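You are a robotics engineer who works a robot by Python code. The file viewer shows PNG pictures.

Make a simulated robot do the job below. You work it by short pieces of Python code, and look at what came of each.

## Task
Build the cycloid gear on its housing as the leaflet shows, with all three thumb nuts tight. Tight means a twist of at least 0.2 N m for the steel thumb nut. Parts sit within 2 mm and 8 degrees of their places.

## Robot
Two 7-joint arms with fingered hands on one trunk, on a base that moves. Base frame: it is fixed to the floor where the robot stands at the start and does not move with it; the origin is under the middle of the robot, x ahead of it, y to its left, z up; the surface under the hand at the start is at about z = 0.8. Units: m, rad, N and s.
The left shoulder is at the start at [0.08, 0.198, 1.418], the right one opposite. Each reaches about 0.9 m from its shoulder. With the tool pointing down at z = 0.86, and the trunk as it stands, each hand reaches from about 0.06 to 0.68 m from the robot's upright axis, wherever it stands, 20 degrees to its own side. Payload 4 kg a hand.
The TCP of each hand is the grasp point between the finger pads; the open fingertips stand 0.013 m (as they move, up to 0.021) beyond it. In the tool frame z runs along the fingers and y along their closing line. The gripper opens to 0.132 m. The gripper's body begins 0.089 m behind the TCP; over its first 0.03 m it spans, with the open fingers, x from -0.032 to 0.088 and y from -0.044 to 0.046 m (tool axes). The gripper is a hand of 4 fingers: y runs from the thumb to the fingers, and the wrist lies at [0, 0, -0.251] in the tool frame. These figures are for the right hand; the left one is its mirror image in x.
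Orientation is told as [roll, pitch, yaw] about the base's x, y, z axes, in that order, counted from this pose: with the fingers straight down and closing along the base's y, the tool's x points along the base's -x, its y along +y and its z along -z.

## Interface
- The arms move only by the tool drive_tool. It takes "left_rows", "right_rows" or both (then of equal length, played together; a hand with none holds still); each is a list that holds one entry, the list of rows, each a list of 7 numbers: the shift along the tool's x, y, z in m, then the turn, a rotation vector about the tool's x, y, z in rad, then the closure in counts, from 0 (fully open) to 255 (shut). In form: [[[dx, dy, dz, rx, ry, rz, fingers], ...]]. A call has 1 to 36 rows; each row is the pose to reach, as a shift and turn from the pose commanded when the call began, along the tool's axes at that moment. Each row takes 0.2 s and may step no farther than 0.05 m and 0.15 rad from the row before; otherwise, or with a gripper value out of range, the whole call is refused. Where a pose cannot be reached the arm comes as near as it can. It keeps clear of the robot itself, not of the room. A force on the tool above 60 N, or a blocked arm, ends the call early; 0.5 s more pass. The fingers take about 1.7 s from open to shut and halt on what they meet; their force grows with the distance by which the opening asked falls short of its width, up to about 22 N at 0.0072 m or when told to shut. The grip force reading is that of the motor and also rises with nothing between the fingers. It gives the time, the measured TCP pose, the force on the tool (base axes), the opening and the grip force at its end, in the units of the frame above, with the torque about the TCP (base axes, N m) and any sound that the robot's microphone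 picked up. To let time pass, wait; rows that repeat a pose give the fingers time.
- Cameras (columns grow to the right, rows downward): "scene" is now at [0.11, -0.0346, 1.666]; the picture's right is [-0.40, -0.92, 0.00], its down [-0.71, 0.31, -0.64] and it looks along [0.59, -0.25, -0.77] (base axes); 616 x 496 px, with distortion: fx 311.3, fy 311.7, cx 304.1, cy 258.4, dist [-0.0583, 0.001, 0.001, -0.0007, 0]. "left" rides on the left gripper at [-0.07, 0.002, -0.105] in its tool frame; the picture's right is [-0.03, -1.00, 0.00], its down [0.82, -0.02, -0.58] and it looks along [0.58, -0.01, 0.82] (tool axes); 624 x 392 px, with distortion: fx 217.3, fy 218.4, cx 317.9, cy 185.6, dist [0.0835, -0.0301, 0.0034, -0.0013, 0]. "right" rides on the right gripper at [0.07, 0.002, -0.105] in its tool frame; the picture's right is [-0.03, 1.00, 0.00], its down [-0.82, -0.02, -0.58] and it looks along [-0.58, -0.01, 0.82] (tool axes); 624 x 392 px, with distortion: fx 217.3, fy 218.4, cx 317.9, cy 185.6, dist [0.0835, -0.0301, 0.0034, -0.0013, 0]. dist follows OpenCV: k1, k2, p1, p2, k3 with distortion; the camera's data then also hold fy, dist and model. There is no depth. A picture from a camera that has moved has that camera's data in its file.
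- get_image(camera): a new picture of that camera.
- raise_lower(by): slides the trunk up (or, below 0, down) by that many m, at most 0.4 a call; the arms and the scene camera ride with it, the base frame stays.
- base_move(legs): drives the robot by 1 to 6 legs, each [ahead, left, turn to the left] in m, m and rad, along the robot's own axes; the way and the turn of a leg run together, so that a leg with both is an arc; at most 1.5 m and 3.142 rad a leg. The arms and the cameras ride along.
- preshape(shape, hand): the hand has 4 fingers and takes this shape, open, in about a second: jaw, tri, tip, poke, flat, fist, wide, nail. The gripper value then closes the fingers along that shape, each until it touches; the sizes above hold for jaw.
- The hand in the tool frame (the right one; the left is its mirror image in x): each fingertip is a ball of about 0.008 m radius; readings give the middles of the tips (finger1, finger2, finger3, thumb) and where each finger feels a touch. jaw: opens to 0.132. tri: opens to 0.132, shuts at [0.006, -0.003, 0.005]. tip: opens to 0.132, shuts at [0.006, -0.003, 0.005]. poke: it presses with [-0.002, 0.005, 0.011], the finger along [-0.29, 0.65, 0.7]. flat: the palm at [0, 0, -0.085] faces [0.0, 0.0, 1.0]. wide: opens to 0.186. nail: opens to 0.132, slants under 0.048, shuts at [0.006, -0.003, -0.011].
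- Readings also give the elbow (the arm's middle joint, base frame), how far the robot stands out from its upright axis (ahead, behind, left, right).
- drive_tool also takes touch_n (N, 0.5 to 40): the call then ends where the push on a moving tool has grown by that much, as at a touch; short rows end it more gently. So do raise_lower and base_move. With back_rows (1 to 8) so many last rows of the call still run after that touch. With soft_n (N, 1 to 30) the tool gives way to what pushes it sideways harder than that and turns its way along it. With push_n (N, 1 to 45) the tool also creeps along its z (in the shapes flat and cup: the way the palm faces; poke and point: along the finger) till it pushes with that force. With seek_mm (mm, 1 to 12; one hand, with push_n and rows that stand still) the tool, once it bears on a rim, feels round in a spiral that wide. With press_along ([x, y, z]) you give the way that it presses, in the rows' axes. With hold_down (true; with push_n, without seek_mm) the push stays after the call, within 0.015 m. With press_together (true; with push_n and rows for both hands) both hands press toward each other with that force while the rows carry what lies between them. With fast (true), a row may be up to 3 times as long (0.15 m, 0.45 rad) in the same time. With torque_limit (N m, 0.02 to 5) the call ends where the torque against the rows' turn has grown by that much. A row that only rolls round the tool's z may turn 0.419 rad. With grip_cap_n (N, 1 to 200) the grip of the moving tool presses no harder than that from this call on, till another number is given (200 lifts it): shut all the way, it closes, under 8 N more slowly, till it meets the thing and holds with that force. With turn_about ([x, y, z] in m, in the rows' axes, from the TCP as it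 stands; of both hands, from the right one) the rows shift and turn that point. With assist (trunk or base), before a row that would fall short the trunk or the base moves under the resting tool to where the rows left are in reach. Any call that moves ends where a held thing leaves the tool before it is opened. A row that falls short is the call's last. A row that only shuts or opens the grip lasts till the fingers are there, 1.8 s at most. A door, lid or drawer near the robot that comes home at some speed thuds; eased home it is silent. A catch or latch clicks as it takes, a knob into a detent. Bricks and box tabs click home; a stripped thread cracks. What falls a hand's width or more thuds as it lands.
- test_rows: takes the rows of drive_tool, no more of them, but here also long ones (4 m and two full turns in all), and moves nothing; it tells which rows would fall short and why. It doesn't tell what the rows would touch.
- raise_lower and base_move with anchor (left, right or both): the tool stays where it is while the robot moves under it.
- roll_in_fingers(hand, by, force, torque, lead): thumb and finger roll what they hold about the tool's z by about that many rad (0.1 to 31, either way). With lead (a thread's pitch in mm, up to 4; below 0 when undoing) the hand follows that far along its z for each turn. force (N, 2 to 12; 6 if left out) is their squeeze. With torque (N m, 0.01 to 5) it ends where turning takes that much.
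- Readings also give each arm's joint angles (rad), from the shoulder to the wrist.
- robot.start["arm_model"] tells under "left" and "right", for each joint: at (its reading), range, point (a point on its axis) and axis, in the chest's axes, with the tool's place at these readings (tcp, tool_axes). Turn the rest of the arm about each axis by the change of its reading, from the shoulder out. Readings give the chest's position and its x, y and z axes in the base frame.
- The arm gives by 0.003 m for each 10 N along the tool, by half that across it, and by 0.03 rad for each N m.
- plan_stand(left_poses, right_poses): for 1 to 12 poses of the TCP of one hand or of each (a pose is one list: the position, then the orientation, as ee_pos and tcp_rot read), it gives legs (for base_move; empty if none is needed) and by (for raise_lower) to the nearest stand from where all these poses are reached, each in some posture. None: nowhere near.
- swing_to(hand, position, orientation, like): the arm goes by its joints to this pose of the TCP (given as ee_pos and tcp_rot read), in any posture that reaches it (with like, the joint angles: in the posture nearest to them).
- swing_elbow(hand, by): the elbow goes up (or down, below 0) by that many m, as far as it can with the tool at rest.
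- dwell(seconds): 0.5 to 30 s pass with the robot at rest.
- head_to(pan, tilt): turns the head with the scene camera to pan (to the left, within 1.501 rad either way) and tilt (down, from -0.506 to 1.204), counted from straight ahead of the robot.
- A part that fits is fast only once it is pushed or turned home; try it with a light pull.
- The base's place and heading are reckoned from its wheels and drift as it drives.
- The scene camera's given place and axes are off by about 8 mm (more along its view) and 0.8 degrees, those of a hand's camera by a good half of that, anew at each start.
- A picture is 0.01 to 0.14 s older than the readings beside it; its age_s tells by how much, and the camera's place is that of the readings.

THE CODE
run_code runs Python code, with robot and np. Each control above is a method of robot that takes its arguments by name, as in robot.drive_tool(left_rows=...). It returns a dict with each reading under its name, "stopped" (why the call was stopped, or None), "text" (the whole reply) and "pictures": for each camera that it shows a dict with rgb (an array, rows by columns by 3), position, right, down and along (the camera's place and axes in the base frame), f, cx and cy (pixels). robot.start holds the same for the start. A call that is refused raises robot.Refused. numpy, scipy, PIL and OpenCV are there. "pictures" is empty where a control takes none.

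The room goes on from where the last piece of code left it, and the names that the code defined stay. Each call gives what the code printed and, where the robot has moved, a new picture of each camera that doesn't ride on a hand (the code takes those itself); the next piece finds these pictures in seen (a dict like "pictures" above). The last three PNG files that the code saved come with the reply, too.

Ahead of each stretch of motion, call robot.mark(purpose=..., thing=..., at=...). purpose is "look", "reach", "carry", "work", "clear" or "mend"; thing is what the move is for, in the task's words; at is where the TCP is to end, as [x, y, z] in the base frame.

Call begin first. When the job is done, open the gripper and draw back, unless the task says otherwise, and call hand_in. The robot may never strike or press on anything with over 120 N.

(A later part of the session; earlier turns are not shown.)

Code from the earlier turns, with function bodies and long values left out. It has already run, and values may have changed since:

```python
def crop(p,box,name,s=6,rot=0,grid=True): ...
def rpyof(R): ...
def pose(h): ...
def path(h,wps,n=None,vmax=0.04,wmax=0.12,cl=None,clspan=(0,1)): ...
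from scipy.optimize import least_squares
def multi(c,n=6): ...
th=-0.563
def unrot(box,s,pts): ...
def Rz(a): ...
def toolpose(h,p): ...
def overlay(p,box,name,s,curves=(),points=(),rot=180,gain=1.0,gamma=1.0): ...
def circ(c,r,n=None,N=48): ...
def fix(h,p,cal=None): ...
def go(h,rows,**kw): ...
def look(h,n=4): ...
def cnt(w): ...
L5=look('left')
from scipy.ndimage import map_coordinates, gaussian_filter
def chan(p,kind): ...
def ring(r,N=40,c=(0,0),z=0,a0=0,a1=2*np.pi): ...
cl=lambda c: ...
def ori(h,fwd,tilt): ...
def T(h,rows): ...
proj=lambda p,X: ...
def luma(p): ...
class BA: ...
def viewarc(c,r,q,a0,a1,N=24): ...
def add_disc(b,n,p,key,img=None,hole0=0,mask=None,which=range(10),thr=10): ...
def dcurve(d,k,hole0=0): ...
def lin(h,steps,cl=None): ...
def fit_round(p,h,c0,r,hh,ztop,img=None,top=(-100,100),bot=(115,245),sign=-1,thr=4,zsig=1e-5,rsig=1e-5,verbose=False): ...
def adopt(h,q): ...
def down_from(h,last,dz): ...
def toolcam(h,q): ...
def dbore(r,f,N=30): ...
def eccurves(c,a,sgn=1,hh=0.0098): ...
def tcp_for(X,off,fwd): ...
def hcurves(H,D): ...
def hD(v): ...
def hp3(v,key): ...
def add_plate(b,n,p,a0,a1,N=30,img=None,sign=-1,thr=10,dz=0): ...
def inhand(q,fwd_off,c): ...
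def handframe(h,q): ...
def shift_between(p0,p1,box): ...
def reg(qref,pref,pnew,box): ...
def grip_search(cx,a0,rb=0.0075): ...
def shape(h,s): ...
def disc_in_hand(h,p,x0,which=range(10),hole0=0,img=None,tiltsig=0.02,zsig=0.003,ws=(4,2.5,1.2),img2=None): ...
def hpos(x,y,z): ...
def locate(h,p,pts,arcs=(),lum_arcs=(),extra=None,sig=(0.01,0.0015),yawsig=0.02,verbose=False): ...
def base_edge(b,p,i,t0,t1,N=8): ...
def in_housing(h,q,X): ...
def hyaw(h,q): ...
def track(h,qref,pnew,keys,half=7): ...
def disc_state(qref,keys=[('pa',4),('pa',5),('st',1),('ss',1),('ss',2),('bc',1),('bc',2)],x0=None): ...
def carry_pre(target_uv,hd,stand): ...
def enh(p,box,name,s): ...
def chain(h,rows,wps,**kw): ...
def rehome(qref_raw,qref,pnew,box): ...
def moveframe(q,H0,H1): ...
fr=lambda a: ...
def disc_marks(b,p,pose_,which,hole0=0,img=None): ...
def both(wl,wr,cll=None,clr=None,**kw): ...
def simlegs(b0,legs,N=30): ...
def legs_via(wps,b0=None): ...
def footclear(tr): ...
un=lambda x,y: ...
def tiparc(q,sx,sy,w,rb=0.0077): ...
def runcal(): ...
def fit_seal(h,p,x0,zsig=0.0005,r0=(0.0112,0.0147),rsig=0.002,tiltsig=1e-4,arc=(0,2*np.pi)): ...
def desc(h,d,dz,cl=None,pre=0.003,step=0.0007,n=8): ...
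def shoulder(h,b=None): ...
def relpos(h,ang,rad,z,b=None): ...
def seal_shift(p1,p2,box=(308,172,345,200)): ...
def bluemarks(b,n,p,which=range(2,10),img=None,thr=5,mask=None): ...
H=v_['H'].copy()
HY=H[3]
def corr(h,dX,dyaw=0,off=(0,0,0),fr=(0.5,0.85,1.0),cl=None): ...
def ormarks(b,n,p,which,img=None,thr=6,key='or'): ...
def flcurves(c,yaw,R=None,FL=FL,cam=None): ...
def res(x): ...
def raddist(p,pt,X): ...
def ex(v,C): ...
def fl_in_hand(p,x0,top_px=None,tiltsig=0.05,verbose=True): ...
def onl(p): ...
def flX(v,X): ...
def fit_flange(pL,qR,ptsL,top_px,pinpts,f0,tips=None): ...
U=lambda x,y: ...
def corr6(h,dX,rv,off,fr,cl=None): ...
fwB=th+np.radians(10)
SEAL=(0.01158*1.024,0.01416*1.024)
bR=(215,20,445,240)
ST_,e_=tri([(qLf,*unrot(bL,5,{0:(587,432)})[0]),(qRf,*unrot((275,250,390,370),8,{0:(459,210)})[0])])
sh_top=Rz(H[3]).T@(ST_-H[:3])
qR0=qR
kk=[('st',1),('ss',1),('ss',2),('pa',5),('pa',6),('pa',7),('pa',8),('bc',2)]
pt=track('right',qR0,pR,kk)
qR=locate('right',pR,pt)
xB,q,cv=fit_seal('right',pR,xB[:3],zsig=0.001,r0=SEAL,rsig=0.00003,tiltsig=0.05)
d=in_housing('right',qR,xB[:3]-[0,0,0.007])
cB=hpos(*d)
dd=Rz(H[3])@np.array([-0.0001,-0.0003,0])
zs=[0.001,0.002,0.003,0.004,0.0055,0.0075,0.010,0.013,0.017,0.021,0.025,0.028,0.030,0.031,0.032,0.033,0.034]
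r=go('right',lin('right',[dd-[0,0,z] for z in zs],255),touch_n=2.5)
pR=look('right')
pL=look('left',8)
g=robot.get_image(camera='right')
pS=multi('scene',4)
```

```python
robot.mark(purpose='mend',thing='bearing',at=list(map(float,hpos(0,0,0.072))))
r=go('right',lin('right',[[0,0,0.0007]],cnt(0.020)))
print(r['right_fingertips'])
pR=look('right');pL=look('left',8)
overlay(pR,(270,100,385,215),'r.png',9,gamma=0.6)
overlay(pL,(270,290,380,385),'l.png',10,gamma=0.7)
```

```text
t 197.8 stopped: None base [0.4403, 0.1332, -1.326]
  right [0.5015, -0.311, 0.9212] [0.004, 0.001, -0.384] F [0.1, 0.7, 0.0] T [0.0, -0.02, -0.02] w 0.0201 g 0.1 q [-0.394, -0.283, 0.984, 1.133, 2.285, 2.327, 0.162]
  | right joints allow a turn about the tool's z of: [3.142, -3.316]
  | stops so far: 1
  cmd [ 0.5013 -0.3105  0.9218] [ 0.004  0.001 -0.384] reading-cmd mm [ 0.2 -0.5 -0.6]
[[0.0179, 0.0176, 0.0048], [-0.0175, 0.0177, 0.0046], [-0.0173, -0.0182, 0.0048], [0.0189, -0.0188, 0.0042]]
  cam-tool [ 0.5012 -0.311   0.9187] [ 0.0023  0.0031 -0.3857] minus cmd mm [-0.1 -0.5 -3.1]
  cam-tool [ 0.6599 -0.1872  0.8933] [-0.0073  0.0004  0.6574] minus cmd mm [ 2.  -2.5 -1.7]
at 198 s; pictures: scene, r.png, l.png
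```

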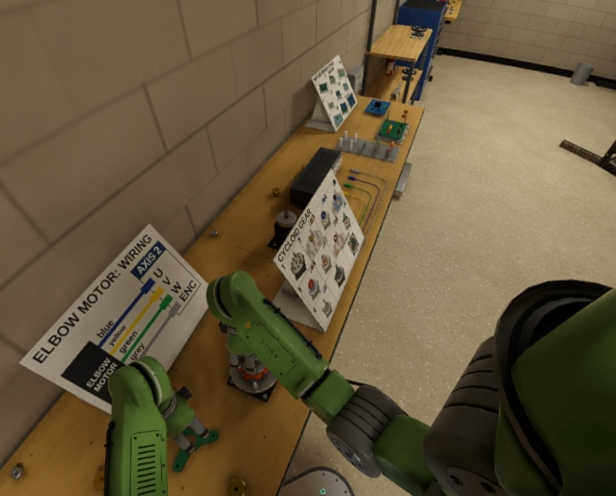

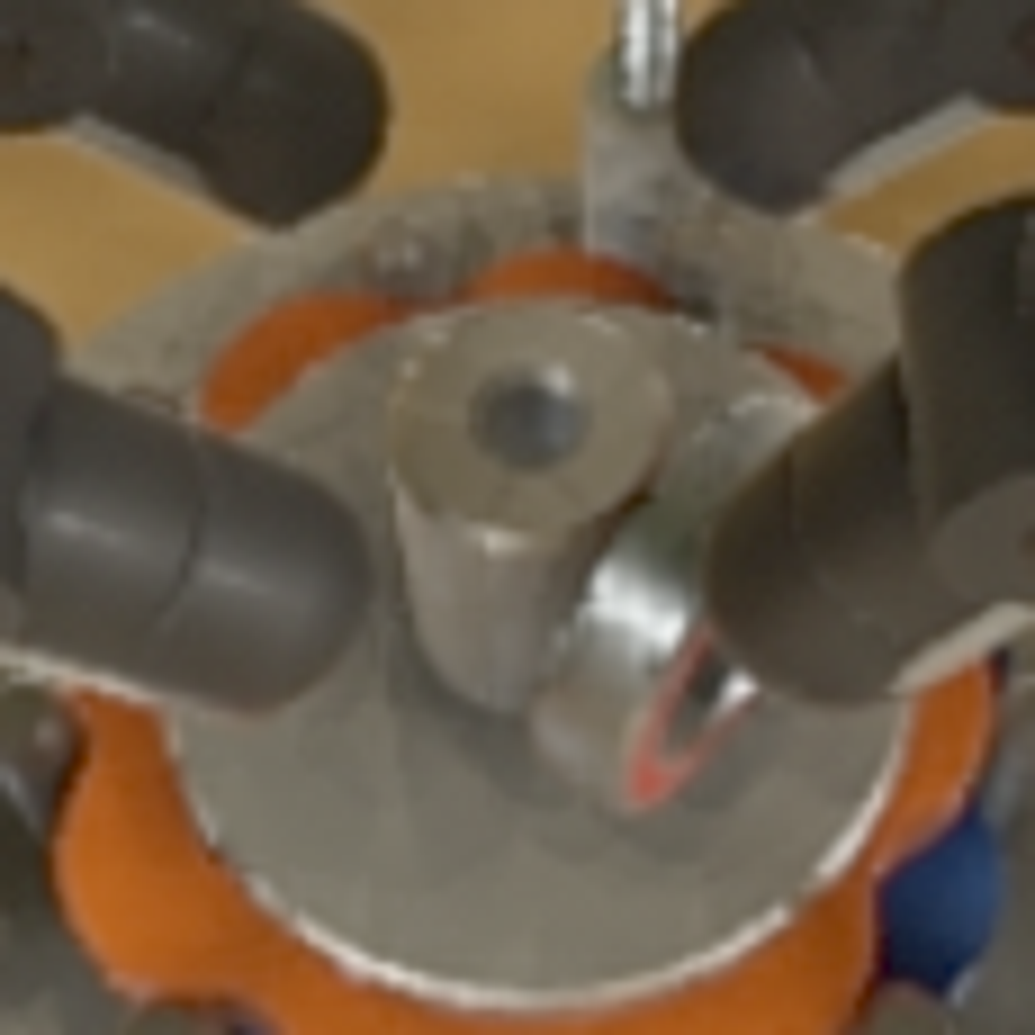

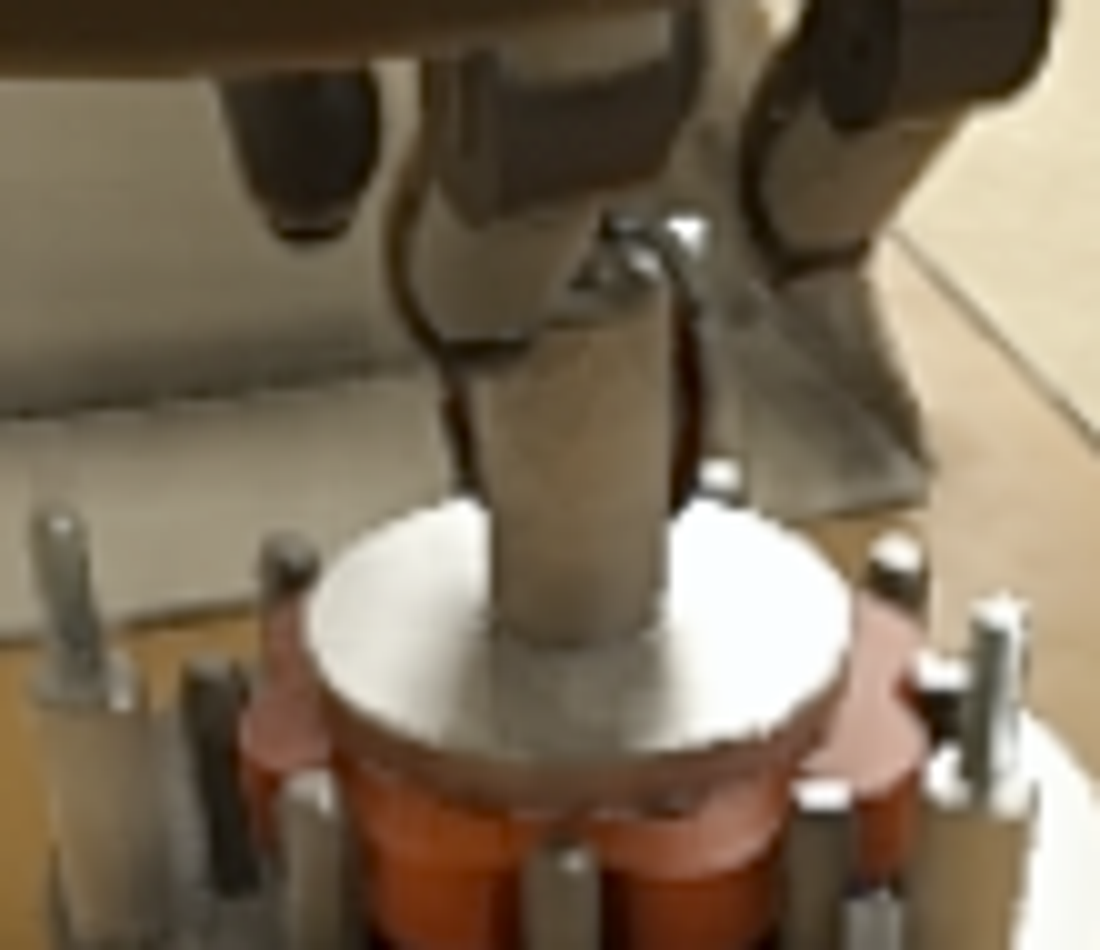

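```python
StR=multi('right',8);StL=multi('left',8)
print(seal_shift(pR['raw'],StR,(300,120,325,160)))
qR=locate('right',fix('right',StR),unrot(bR,5,{('st',1):(173,559),('ss',1):(210,598),('ss',2):(940,728),('pa',5):(318,520),('pa',6):(398,703),('pa',7):(600,783),('pa',8):(808,697),('bc',2):(207,912),('bc',3):(910,1058)}))
overlay(qR,bR,'r.png',5,[],[hp3({'H':H},k) for k in [('st',0),('st',1),('st',2),('ss',0),('ss',1),('ss',2),('bc',2),('bc',3)]+[('pa',i) for i in range(9)]],gamma=0.7)
overlay(fix('left',StL),(255,225,385,370),'l.png',8,[],[hp3({'H':H},k) for k in [('st',0),('st',1),('st',2),('ss',0),('ss',1),('bc',1),('bc',2)]+[('pa',i) for i in range(9)]],gamma=0.8)
for n in ['L4','L5','L6','L7','L8','L9','L10','L11','L12','L13','L14']:
    p_=globals()[n];t_,R_=toolpose('left',p_.get('raw',p_));print(n,t_.round(4),np.round(rpyof(R_),3),p_.get('tips'))
```

```text
[0.0023 0.0001 1.0246]
  located: d mm [-0.8  0.6  4.1  0.2  0.4 -1.9] sd [0.16 0.13 0.39 1.44 1.43 2.39] pt res [-0.1  0.8 -1.5 -0.7  0.   0.5  0.5 -0.3  1.3  0.6 -0.5  0.3  0.2 -0.8  1.  -0.1 -0.7 -0.3]
L4 [0.658  0.1285 1.0332] [0.002 0.004 2.532] None
L5 [0.7029 0.0056 0.8542] [0.001 0.002 2.552] [[-0.0177, 0.0245, -0.0109], [0.0182, 0.0252, -0.0109], [0.0181, -0.0248, -0.0108], [-0.0174, -0.0259, -0.0115]]
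L6 [ 0.7119 -0.0038  0.8431] [-0.001  0.349  2.384] [[-0.0179, 0.0219, 0.0034], [0.0178, 0.0221, 0.0036], [0.0182, -0.0217, 0.0038], [-0.0183, -0.0302, 0.0046]]
L7 [ 0.7087 -0.0049  0.8217] [-0.     0.346  2.383] [[-0.0179, 0.0273, 0.0061], [0.0175, 0.0274, 0.0045], [0.0182, -0.0267, 0.0051], [-0.0176, -0.027, 0.0048]]
L8 [ 0.7119 -0.0025  0.8265] [-0.003  0.35   2.384] [[-0.0182, 0.0131, 0.0022], [0.0181, 0.0052, 0.0046], [0.0183, -0.0049, 0.0043], [-0.0182, -0.0137, 0.0036]]
L9 [ 0.712  -0.0036  0.828 ] [-0.     0.348  2.385] [[-0.0171, 0.0259, 0.0051], [0.0179, 0.0259, 0.0044], [0.0171, -0.0255, 0.0056], [-0.0185, -0.0262, 0.0046]]
L10 [0.7008 0.0087 0.815 ] [-0.003  0.013  2.033] [[-0.0178, 0.0202, 0.0049], [0.0178, 0.0194, 0.0054], [0.0174, -0.0201, 0.005], [-0.0174, -0.0198, 0.0052]]
L11 [0.7015 0.0074 0.8155] [-0.005  0.009  2.032] [[-0.0179, 0.0076, 0.0064], [0.0178, 0.007, 0.0059], [0.0177, -0.0072, 0.0052], [-0.018, -0.0068, 0.0064]]
L12 [0.7025 0.0087 0.8149] [-0.005  0.011  2.032] [[-0.0173, 0.0066, 0.0052], [0.0181, 0.0049, 0.0037], [0.0184, -0.0047, 0.0043], [-0.019, -0.0047, 0.0052]]
L13 [0.7006 0.0077 0.8224] [-0.003  0.011  2.033] [[-0.0173, 0.0066, 0.0052], [0.0181, 0.0049, 0.0037], [0.0184, -0.0047, 0.0043], [-0.019, -0.0047, 0.0052]]
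L14 [ 0.4861 -0.3003  0.9249] [0.    0.001 1.786] [[-0.0173, 0.0066, 0.0052], [0.0181, 0.0049, 0.0037], [0.0184, -0.0047, 0.0043], [-0.019, -0.0047, 0.0052]]
at 198 s; pictures: r.png, l.png
```

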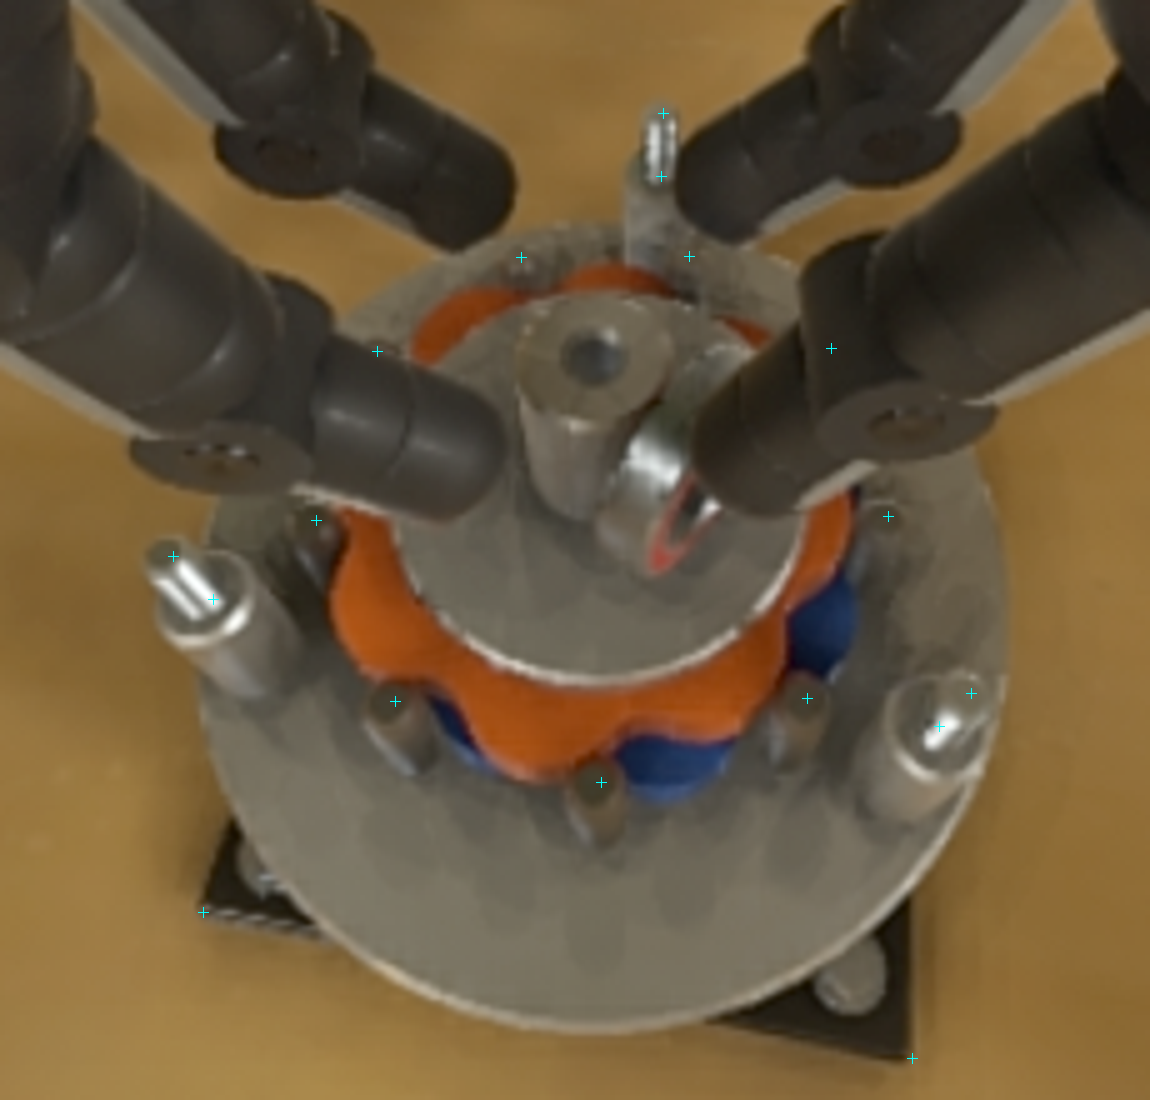

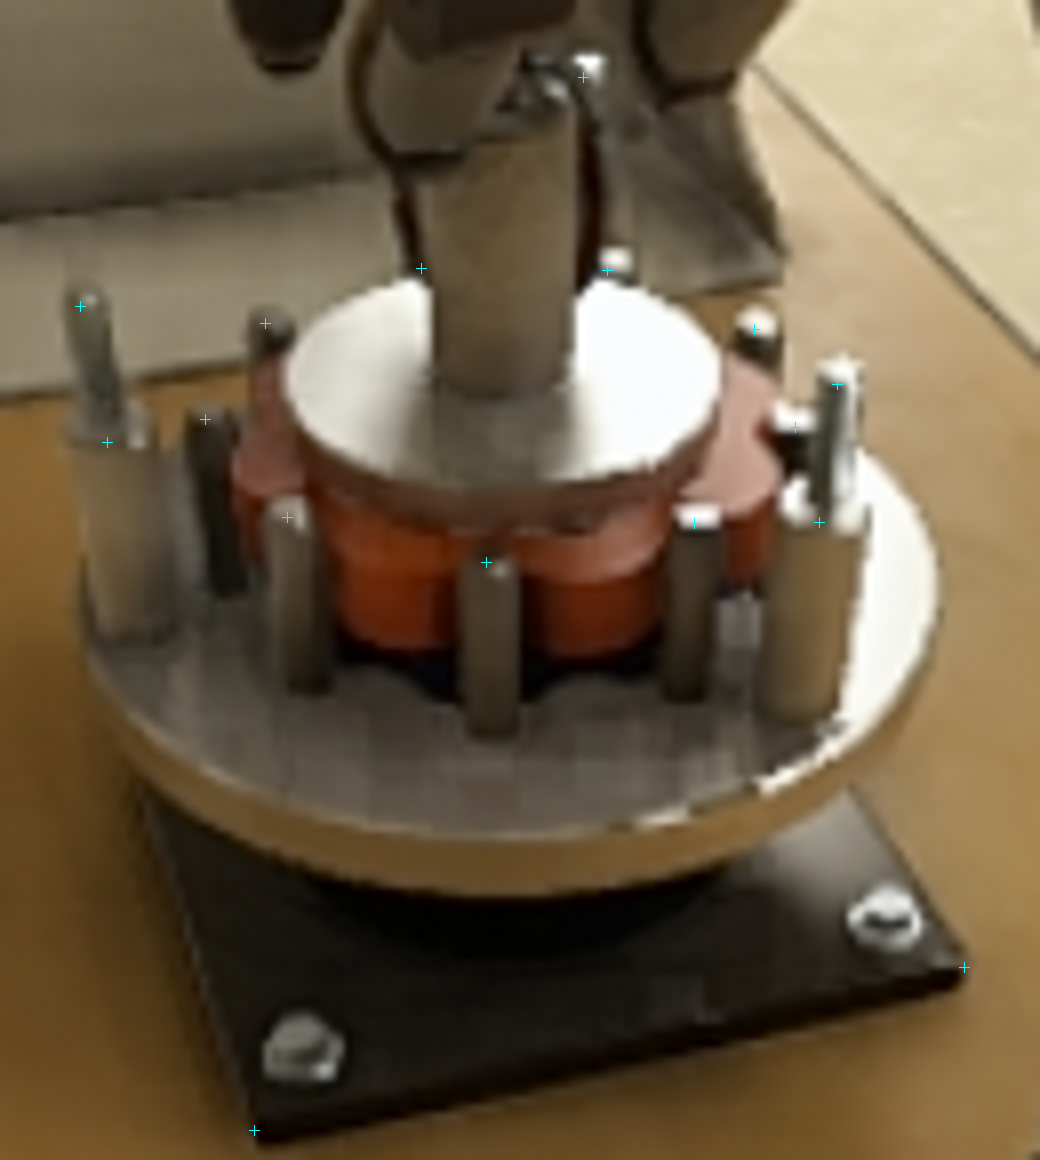

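```python
crop(L5,(200,110,460,260),'n.png',5,180,False)
qLo=locate('left',fix('left',StL),unrot((255,225,385,370),8,{('st',0):(86,296),('ss',0):(110,430),('st',1):(843,370),('ss',1):(823,512),('pa',4):(490,558),('pa',3):(291,507),('pa',5):(697,516),('pa',6):(797,418),('pa',7):(758,320),('pa',1):(270,315),('bc',1):(258,1130),('bc',2):(966,962)}),sig=(0.003,0.004))
def ringcurves(c,n,R=0.016,hh=0.007):
    n=np.array(n)/np.linalg.norm(n)
    return [circ(c+n*hh/2,R,n),(circ(c-n*hh/2,R,n),(0,255,0)),(circ(c+n*hh/2,SEAL[1],n),(255,255,0)),(circ(c+n*hh/2,0.0102,n),(0,255,255))]
def nvec(az,el): return Rz(H[3])@np.array([np.cos(az)*np.cos(el),np.sin(az)*np.cos(el),np.sin(el)])
bx=(270,100,385,215)
PR=unrot(bx,9,{'s1':(632,790),'s2':(668,700),'s3':(700,632),'s4':(690,770),'s5':(650,808),'b1':(533,710),'b2':(562,625),'b3':(600,560),'b4':(690,435),'o1':(580,790),'far':(770,395)})
PLf=unrot((270,290,380,385),10,{'r':(706,400),'l':(441,400),'l2':(462,480),'r2':(690,490),'r3':(690,285)})
def dcurve2(p,pt,X):
    q_=proj(p,X);return np.linalg.norm(q_-pt,axis=1).min()
def res(x):
    n=nvec(x[3],x[4]);c=hpos(*x[:3]);o=[]
    A_=circ(c+n*0.0035,SEAL[1],n,1500);B_=circ(c-n*0.0035,0.016,n,1500)
    for k in('s1','s2','s3','s4','s5'): o.append(dcurve2(qR,PR[k],A_)/0.5)
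    for k in('b1','b2','b3','b4'): o.append(dcurve2(qR,PR[k],B_)/0.5)
    for k in PLf: o.append(dcurve2(qLo,PLf[k],B_)/0.7)
    o.append((x[2]-(0.0260+0.016*np.cos(x[4])+0.0035*abs(np.sin(x[4]))))/0.0004);o.append(x[4]/0.1)
    return np.array(o)
s=least_squares(res,[0.014,-0.003,0.042,-0.3,0.0],x_scale=[.001,.001,.001,.05,.05],diff_step=None,jac='3-point');print(s.x[:3]*1000,np.degrees(s.x[3:]),s.fun.round(1))
RG=s.x.copy();cRG=hpos(*RG[:3]);nRG=nvec(RG[3],RG[4])
overlay(qR,bx,'r.png',9,ringcurves(cRG,nRG),gamma=0.6)
overlay(qLo,(270,290,380,385),'l.png',10,ringcurves(cRG,nRG),gamma=0.7)
```

```text
located: d mm [ 0.6  0.2 -0.7  0.5 -0.4  1. ] sd [0.86 0.88 0.72 2.95 3.1  4.86] pt res [ 0.5 -0.1  0.  -1.   0.2 -0.9 -0.1 -0.4  0.1  1.5  0.1 -0.3 -0.2  0.4 -0.8 -0.3 -0.1 -0.2  0.6  0.2  0.2  1.1 -0.3  0.2]
[13.2455 -4.693  42.2523] [-26.5095   1.7977] [0.1 2.5 2.  0.3 1.4 1.7 1.8 1.  1.  2.7 0.8 0.2 1.9 0.1 0.4 0.3]
at 198 s; pictures: n.png, r.png, l.png
```

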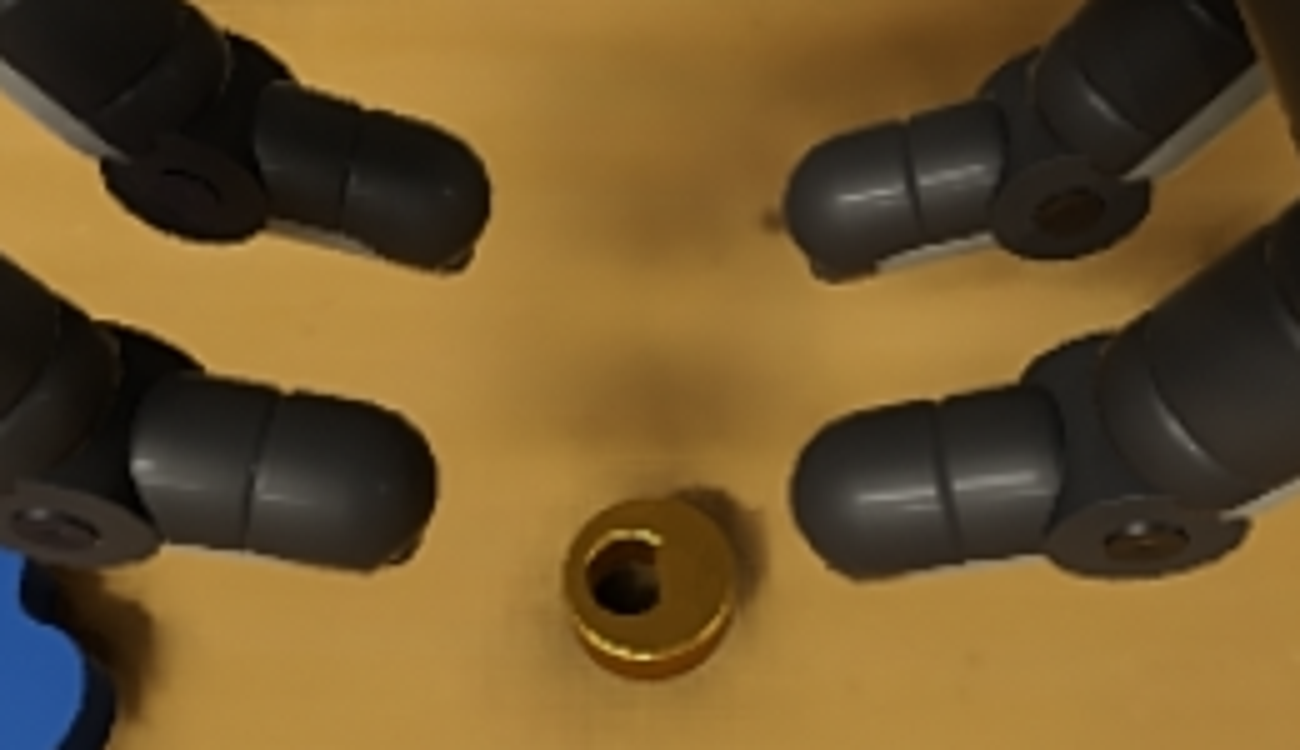

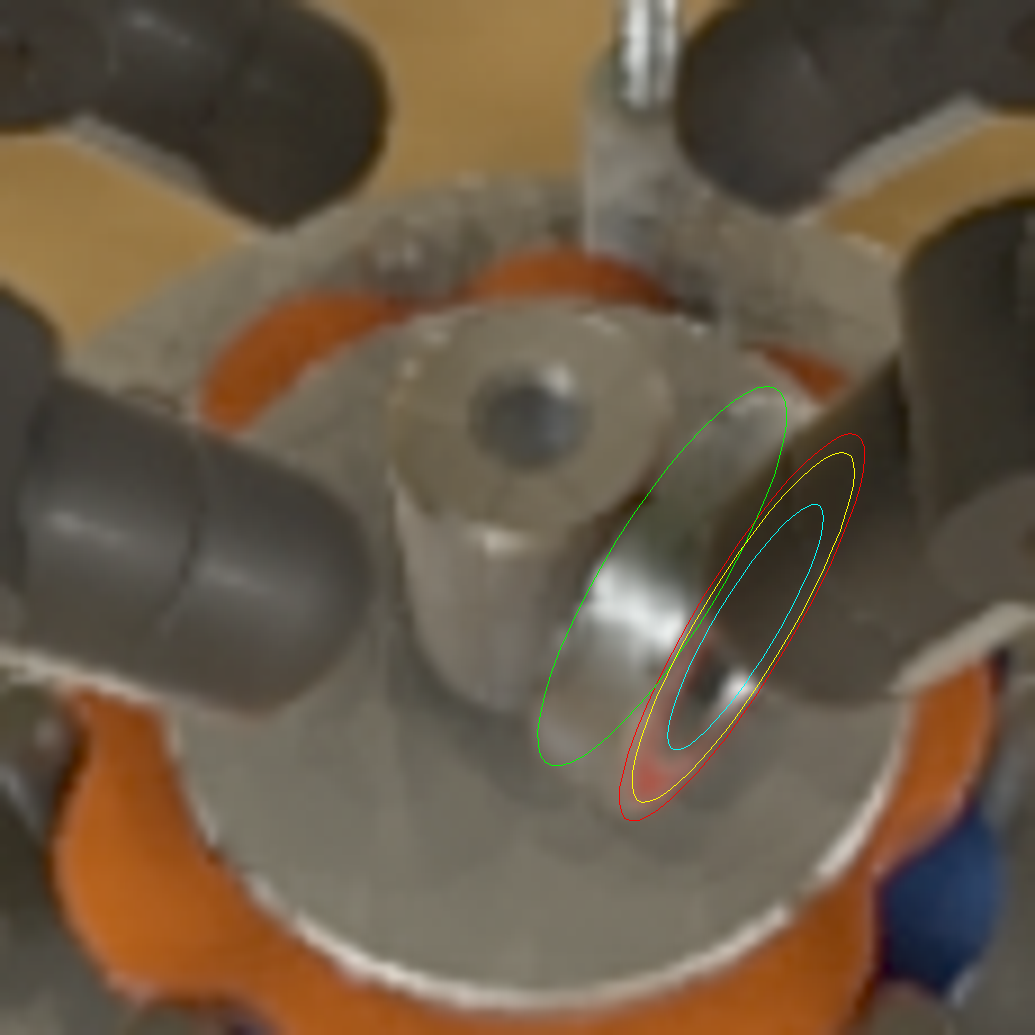

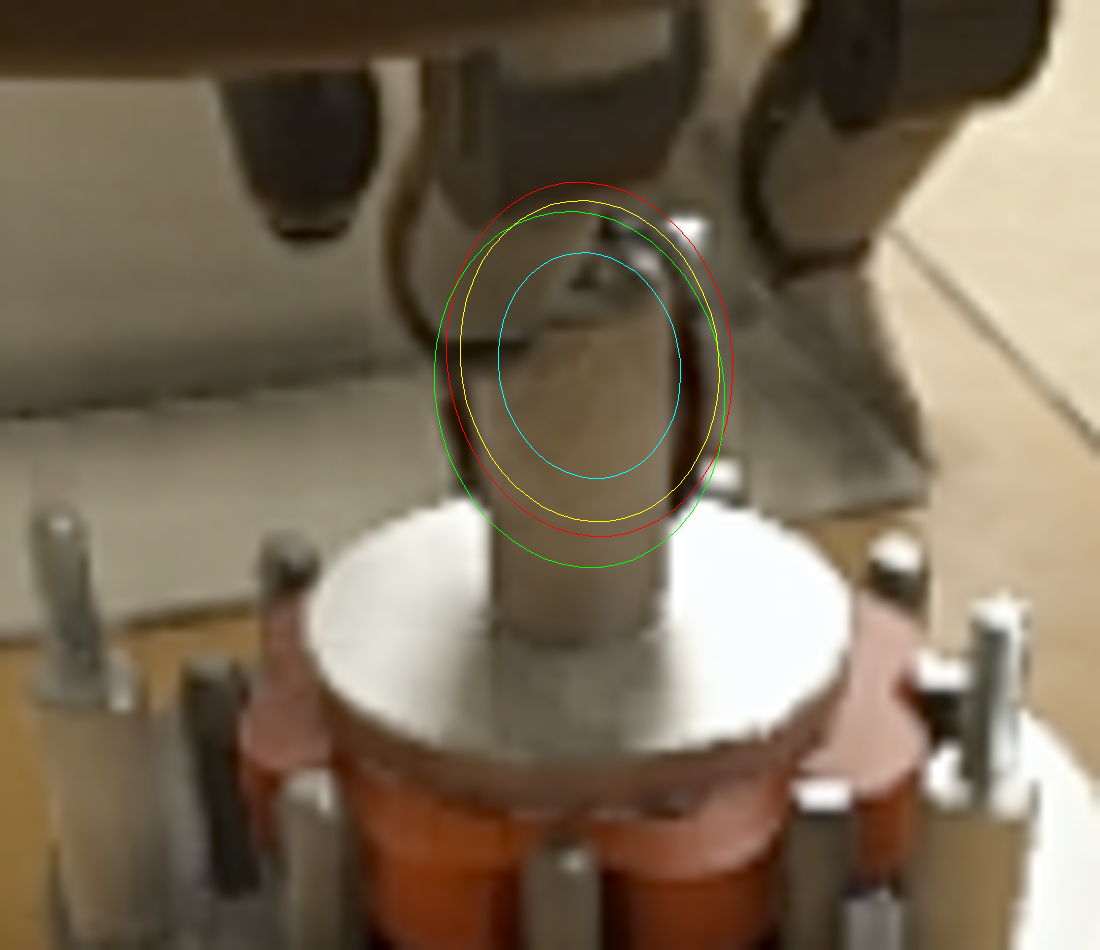

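```python
fwS=HY+RG[3]+np.pi;print(np.degrees(fwS-th))
offN=np.array([0,-0.0186,-0.0045])
eR=qR['t']-pose('right')[0];print(eR)
tS=tcp_for(cRG,offN,fwS)-eR
pc=pose('right')[0]
rows=path('right',[(pc+[0,0,0.009],ori('right',fwB+0.03,0)),(tS+[0,0,0.034],ori('right',fwS-0.25,0)),(tS+[0,0,0.024],ori('right',fwS,0))],vmax=0.008,wmax=0.14,cl=cnt(0.043),clspan=(0.15,0.8))
print(len(rows),T('right',rows))
p0,R0=pose('right');print(np.round([(p0+R0@np.array(r_[:3]))[2] for r_ in rows],4))
robot.mark(purpose='mend',thing='bearing',at=list(map(float,tS)))
r=go('right',rows)
pR=look('right');pL=look('left',8)
hk=[('st',0),('st',1),('st',2),('ss',0),('ss',1),('ss',2),('bc',0),('bc',2),('bc',3)]+[('pa',i) for i in range(9)]
overlay(pR,bR,'r.png',5,ringcurves(cRG,nRG),[hp3({'H':H},k) for k in hk],gamma=0.7)
overlay(qLo|{'rgb':pL['rgb']},(270,290,380,385),'l.png',10,ringcurves(cRG,nRG)[1:2],gamma=0.7)
```

```text
62.37525027731671
[-0.0009  0.0001  0.001 ]
11 every row is in reach
[0.9268 0.9308 0.9308 0.9307 0.9306 0.9304 0.9302 0.9299 0.9275 0.9234 0.9199]
t 200.5 stopped: None base [0.4403, 0.1332, -1.326]
  right [0.5061, -0.3099, 0.9192] [0.001, 0.002, 0.526] F [0.3, -0.3, 0.0] T [0.04, -0.01, 0.01] w 0.0427 g 0.1 q [-0.407, -0.33, 1.101, 1.021, 2.334, 2.248, -0.686]
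  | right joints allow a turn about the tool's z of: [4.014, -2.443]
  | stops so far: 1
  cmd [ 0.5056 -0.3095  0.9199] [0.     0.     0.5257] reading-cmd mm [ 0.5 -0.4 -0.7]
  cam-tool [ 0.5048 -0.3096  0.9181] [0.0002 0.003  0.5255] minus cmd mm [-0.8 -0.1 -1.8]
  cam-tool [ 0.6599 -0.1871  0.8933] [-0.0074  0.0004  0.6574] minus cmd mm [ 1.9 -2.4 -1.7]
at 200 s; pictures: scene, r.png, l.png
```

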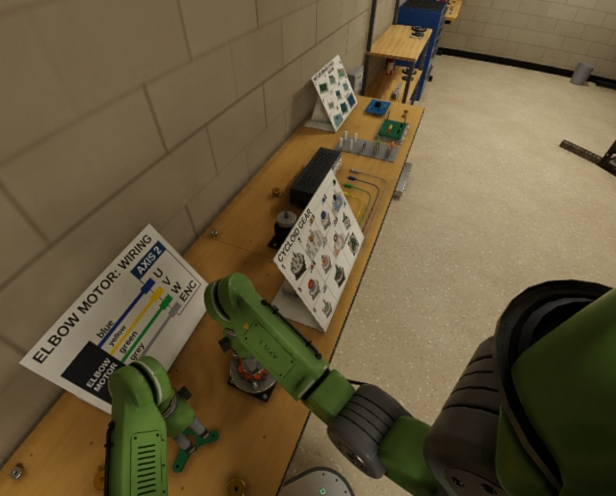

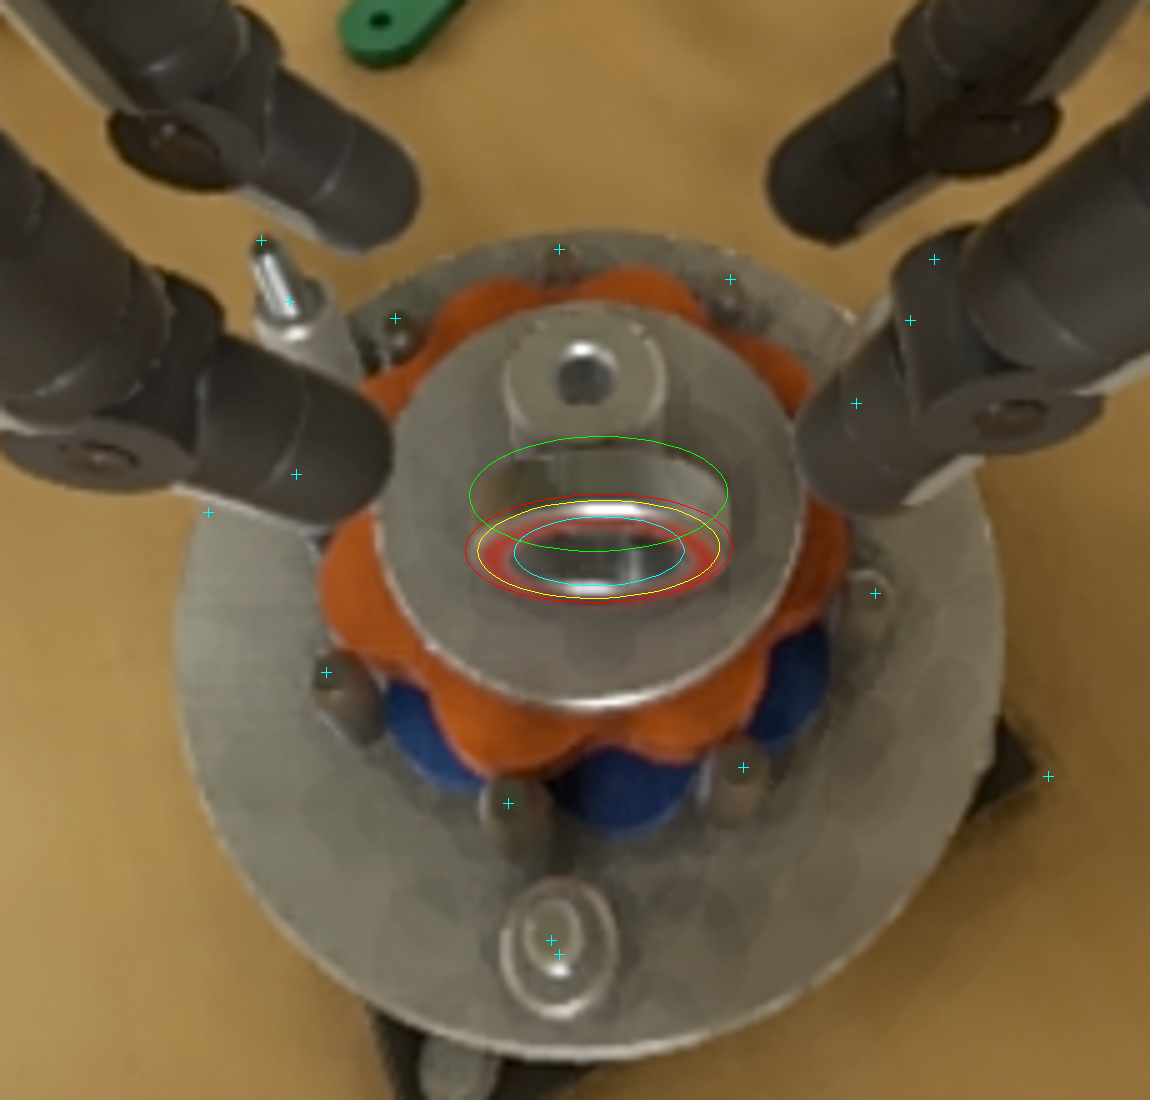

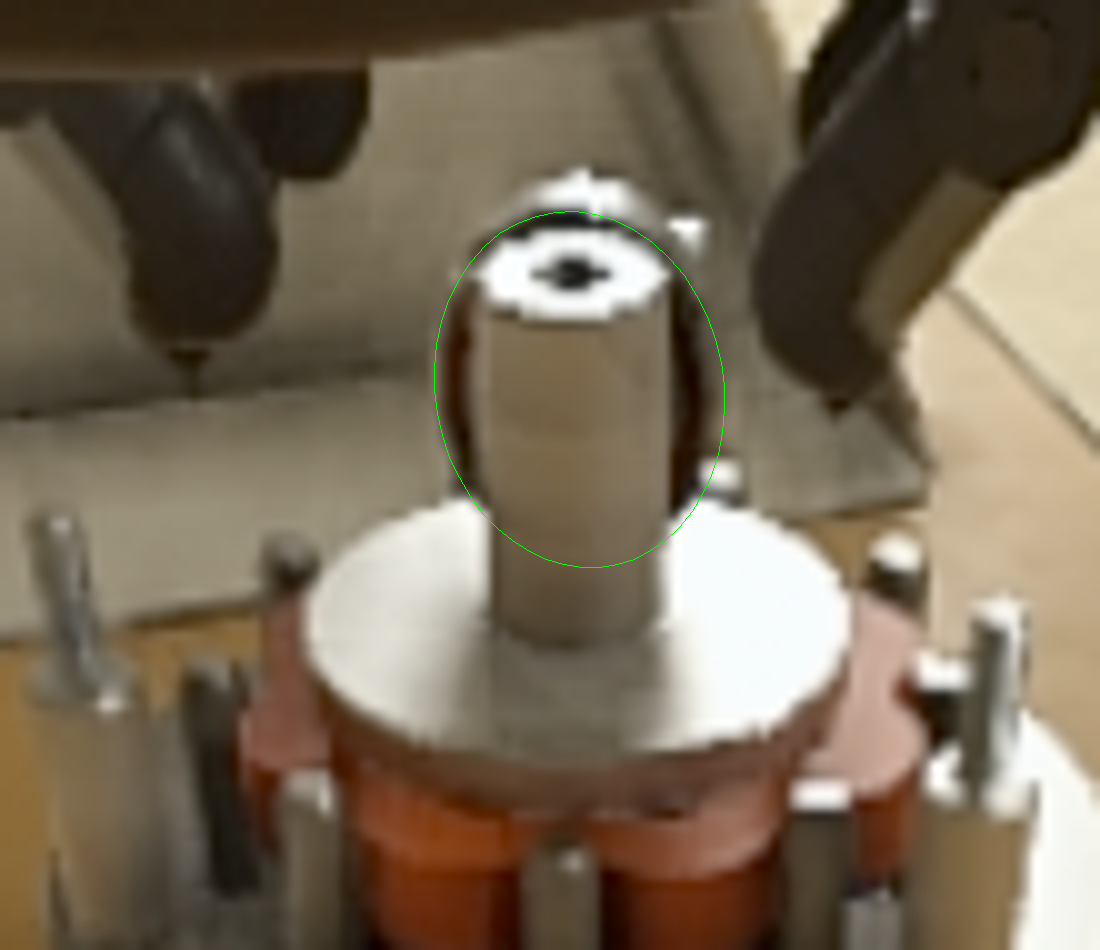

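```python
qR=locate('right',pR,unrot(bR,5,{('st',1):(263,246),('ss',1):(291,305),('pa',4):(559,257),('pa',5):(397,322),('pa',7):(329,672),('pa',8):(508,800),('pa',0):(741,766),('pa',1):(872,592),('st',2):(551,930),('ss',2):(559,947),('bc',0):(1037,770)}))
def fit_stand(q,x0,el_sig=0.03):
    x=np.array(x0,float);im=chan(q,'RG')
    def cur(x,r_):
        n=nvec(x[3],x[4]);c=hpos(*x[:3])+n*0.0035;e1=np.cross([0,0,1.],n);e1/=np.linalg.norm(e1);e2=np.cross(n,e1);a=np.linspace(0,2*np.pi,60,endpoint=False)
        return c+r_*(np.outer(np.cos(a),e1)+np.outer(np.sin(a),e2))
    mid=(SEAL[0]+SEAL[1])/2
    def cost(x): 
        u=proj(q,cur(x,mid));return -map_coordinates(im,[u[:,1],u[:,0]],order=3).mean()
    from scipy.optimize import minimize
    f=lambda y:cost(np.r_[y[:2]/1000,0.0421,np.radians(y[2:])])+(y[3]/3)**2*0.5
    s=minimize(f,np.r_[x[:2]*1000,np.degrees(x[3:])],method='Nelder-Mead',options=dict(initial_simplex=np.r_[x[:2]*1000,np.degrees(x[3:])]+np.r_[np.zeros((1,4)),np.diag([1,1,2,2.])]))
    print(s.x.round(2),s.fun);return np.r_[s.x[:2]/1000,0.0421,np.radians(s.x[2:])]
RG=fit_stand(qR,RG);cRG=hpos(*RG[:3]);nRG=nvec(RG[3],RG[4])
inh=handframe('right',qR).T@(cRG-qR['t']);print('ring in hand',inh*1000,'yaw err',np.degrees(RG[3]+np.pi-np.pi/2-hyaw('right',qR)))
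overlay(qR,(290,110,365,180),'r.png',14,ringcurves(cRG,nRG),gamma=0.7)
```

```text
located: d mm [-0.6 -0.6  2.3 -0.4 -0.2 -2.2] sd [0.12 0.13 0.33 1.43 1.46 2.  ] pt res [-0.4  0.  -0.3 -0.4  0.5  1.4  0.1 -0.1 -0.4 -0.  -0.6 -0.2  0.8  1.1  1.  -0.5 -0.  -0.9 -0.  -0.1 -1.4 -0.8]
[ 14.35  -4.89 -28.12  -0.85] -72.17456006614297
ring in hand [ -0.0922 -18.7063 -28.2719] yaw err -1.4722722556091437
at 200 s; pictures: r.png
```

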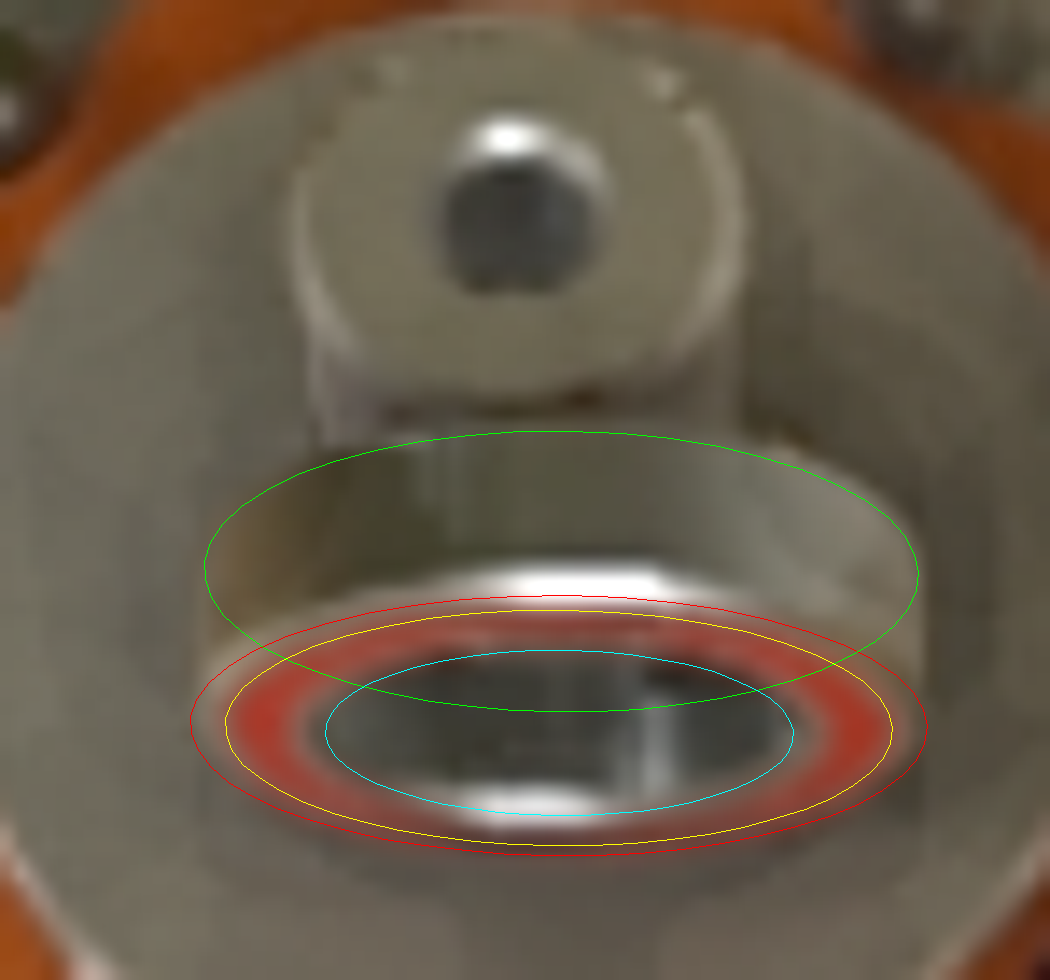

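```python
qS0=qR
r=go('right',corr('right',np.array([0,0,-0.0235]),np.radians(-1.4),offN,[(0.5,0.18),(1,0.38),(1,0.58),(1,0.76),(1,0.9),(1,1)]),touch_n=2.5)
pR=look('right');pL=look('left',8)
overlay(pR,bR,'r.png',5,ringcurves(cRG,nRG),[hp3({'H':H},k) for k in hk],gamma=0.7)
overlay(qLo|{'rgb':pL['rgb']},(250,270,390,385),'l.png',8,ringcurves(cRG,nRG)[1:2],gamma=0.7)
```

```text
t 202.0 stopped: None base [0.4403, 0.1332, -1.326]
  right [0.5058, -0.3102, 0.8965] [0.005, 0.0, 0.502] F [-0.2, 0.3, 0.1] T [0.0, 0.01, 0.0] w 0.0427 g 0.1 q [-0.405, -0.3, 1.023, 1.019, 2.382, 2.171, -0.618]
  | right joints allow a turn about the tool's z of: [3.84, -2.443]
  | stops so far: 1
  cmd [ 0.5058 -0.3099  0.8964] [0.     0.     0.5012] reading-cmd mm [-0.  -0.3  0.1]
  cam-tool [ 0.5039 -0.3091  0.8952] [0.0043 0.0023 0.5043] minus cmd mm [-1.9  0.7 -1.2]
  cam-tool [ 0.6599 -0.1872  0.8933] [-0.0073  0.0004  0.6574] minus cmd mm [ 2.  -2.5 -1.7]
at 202 s; pictures: scene, r.png, l.png
```

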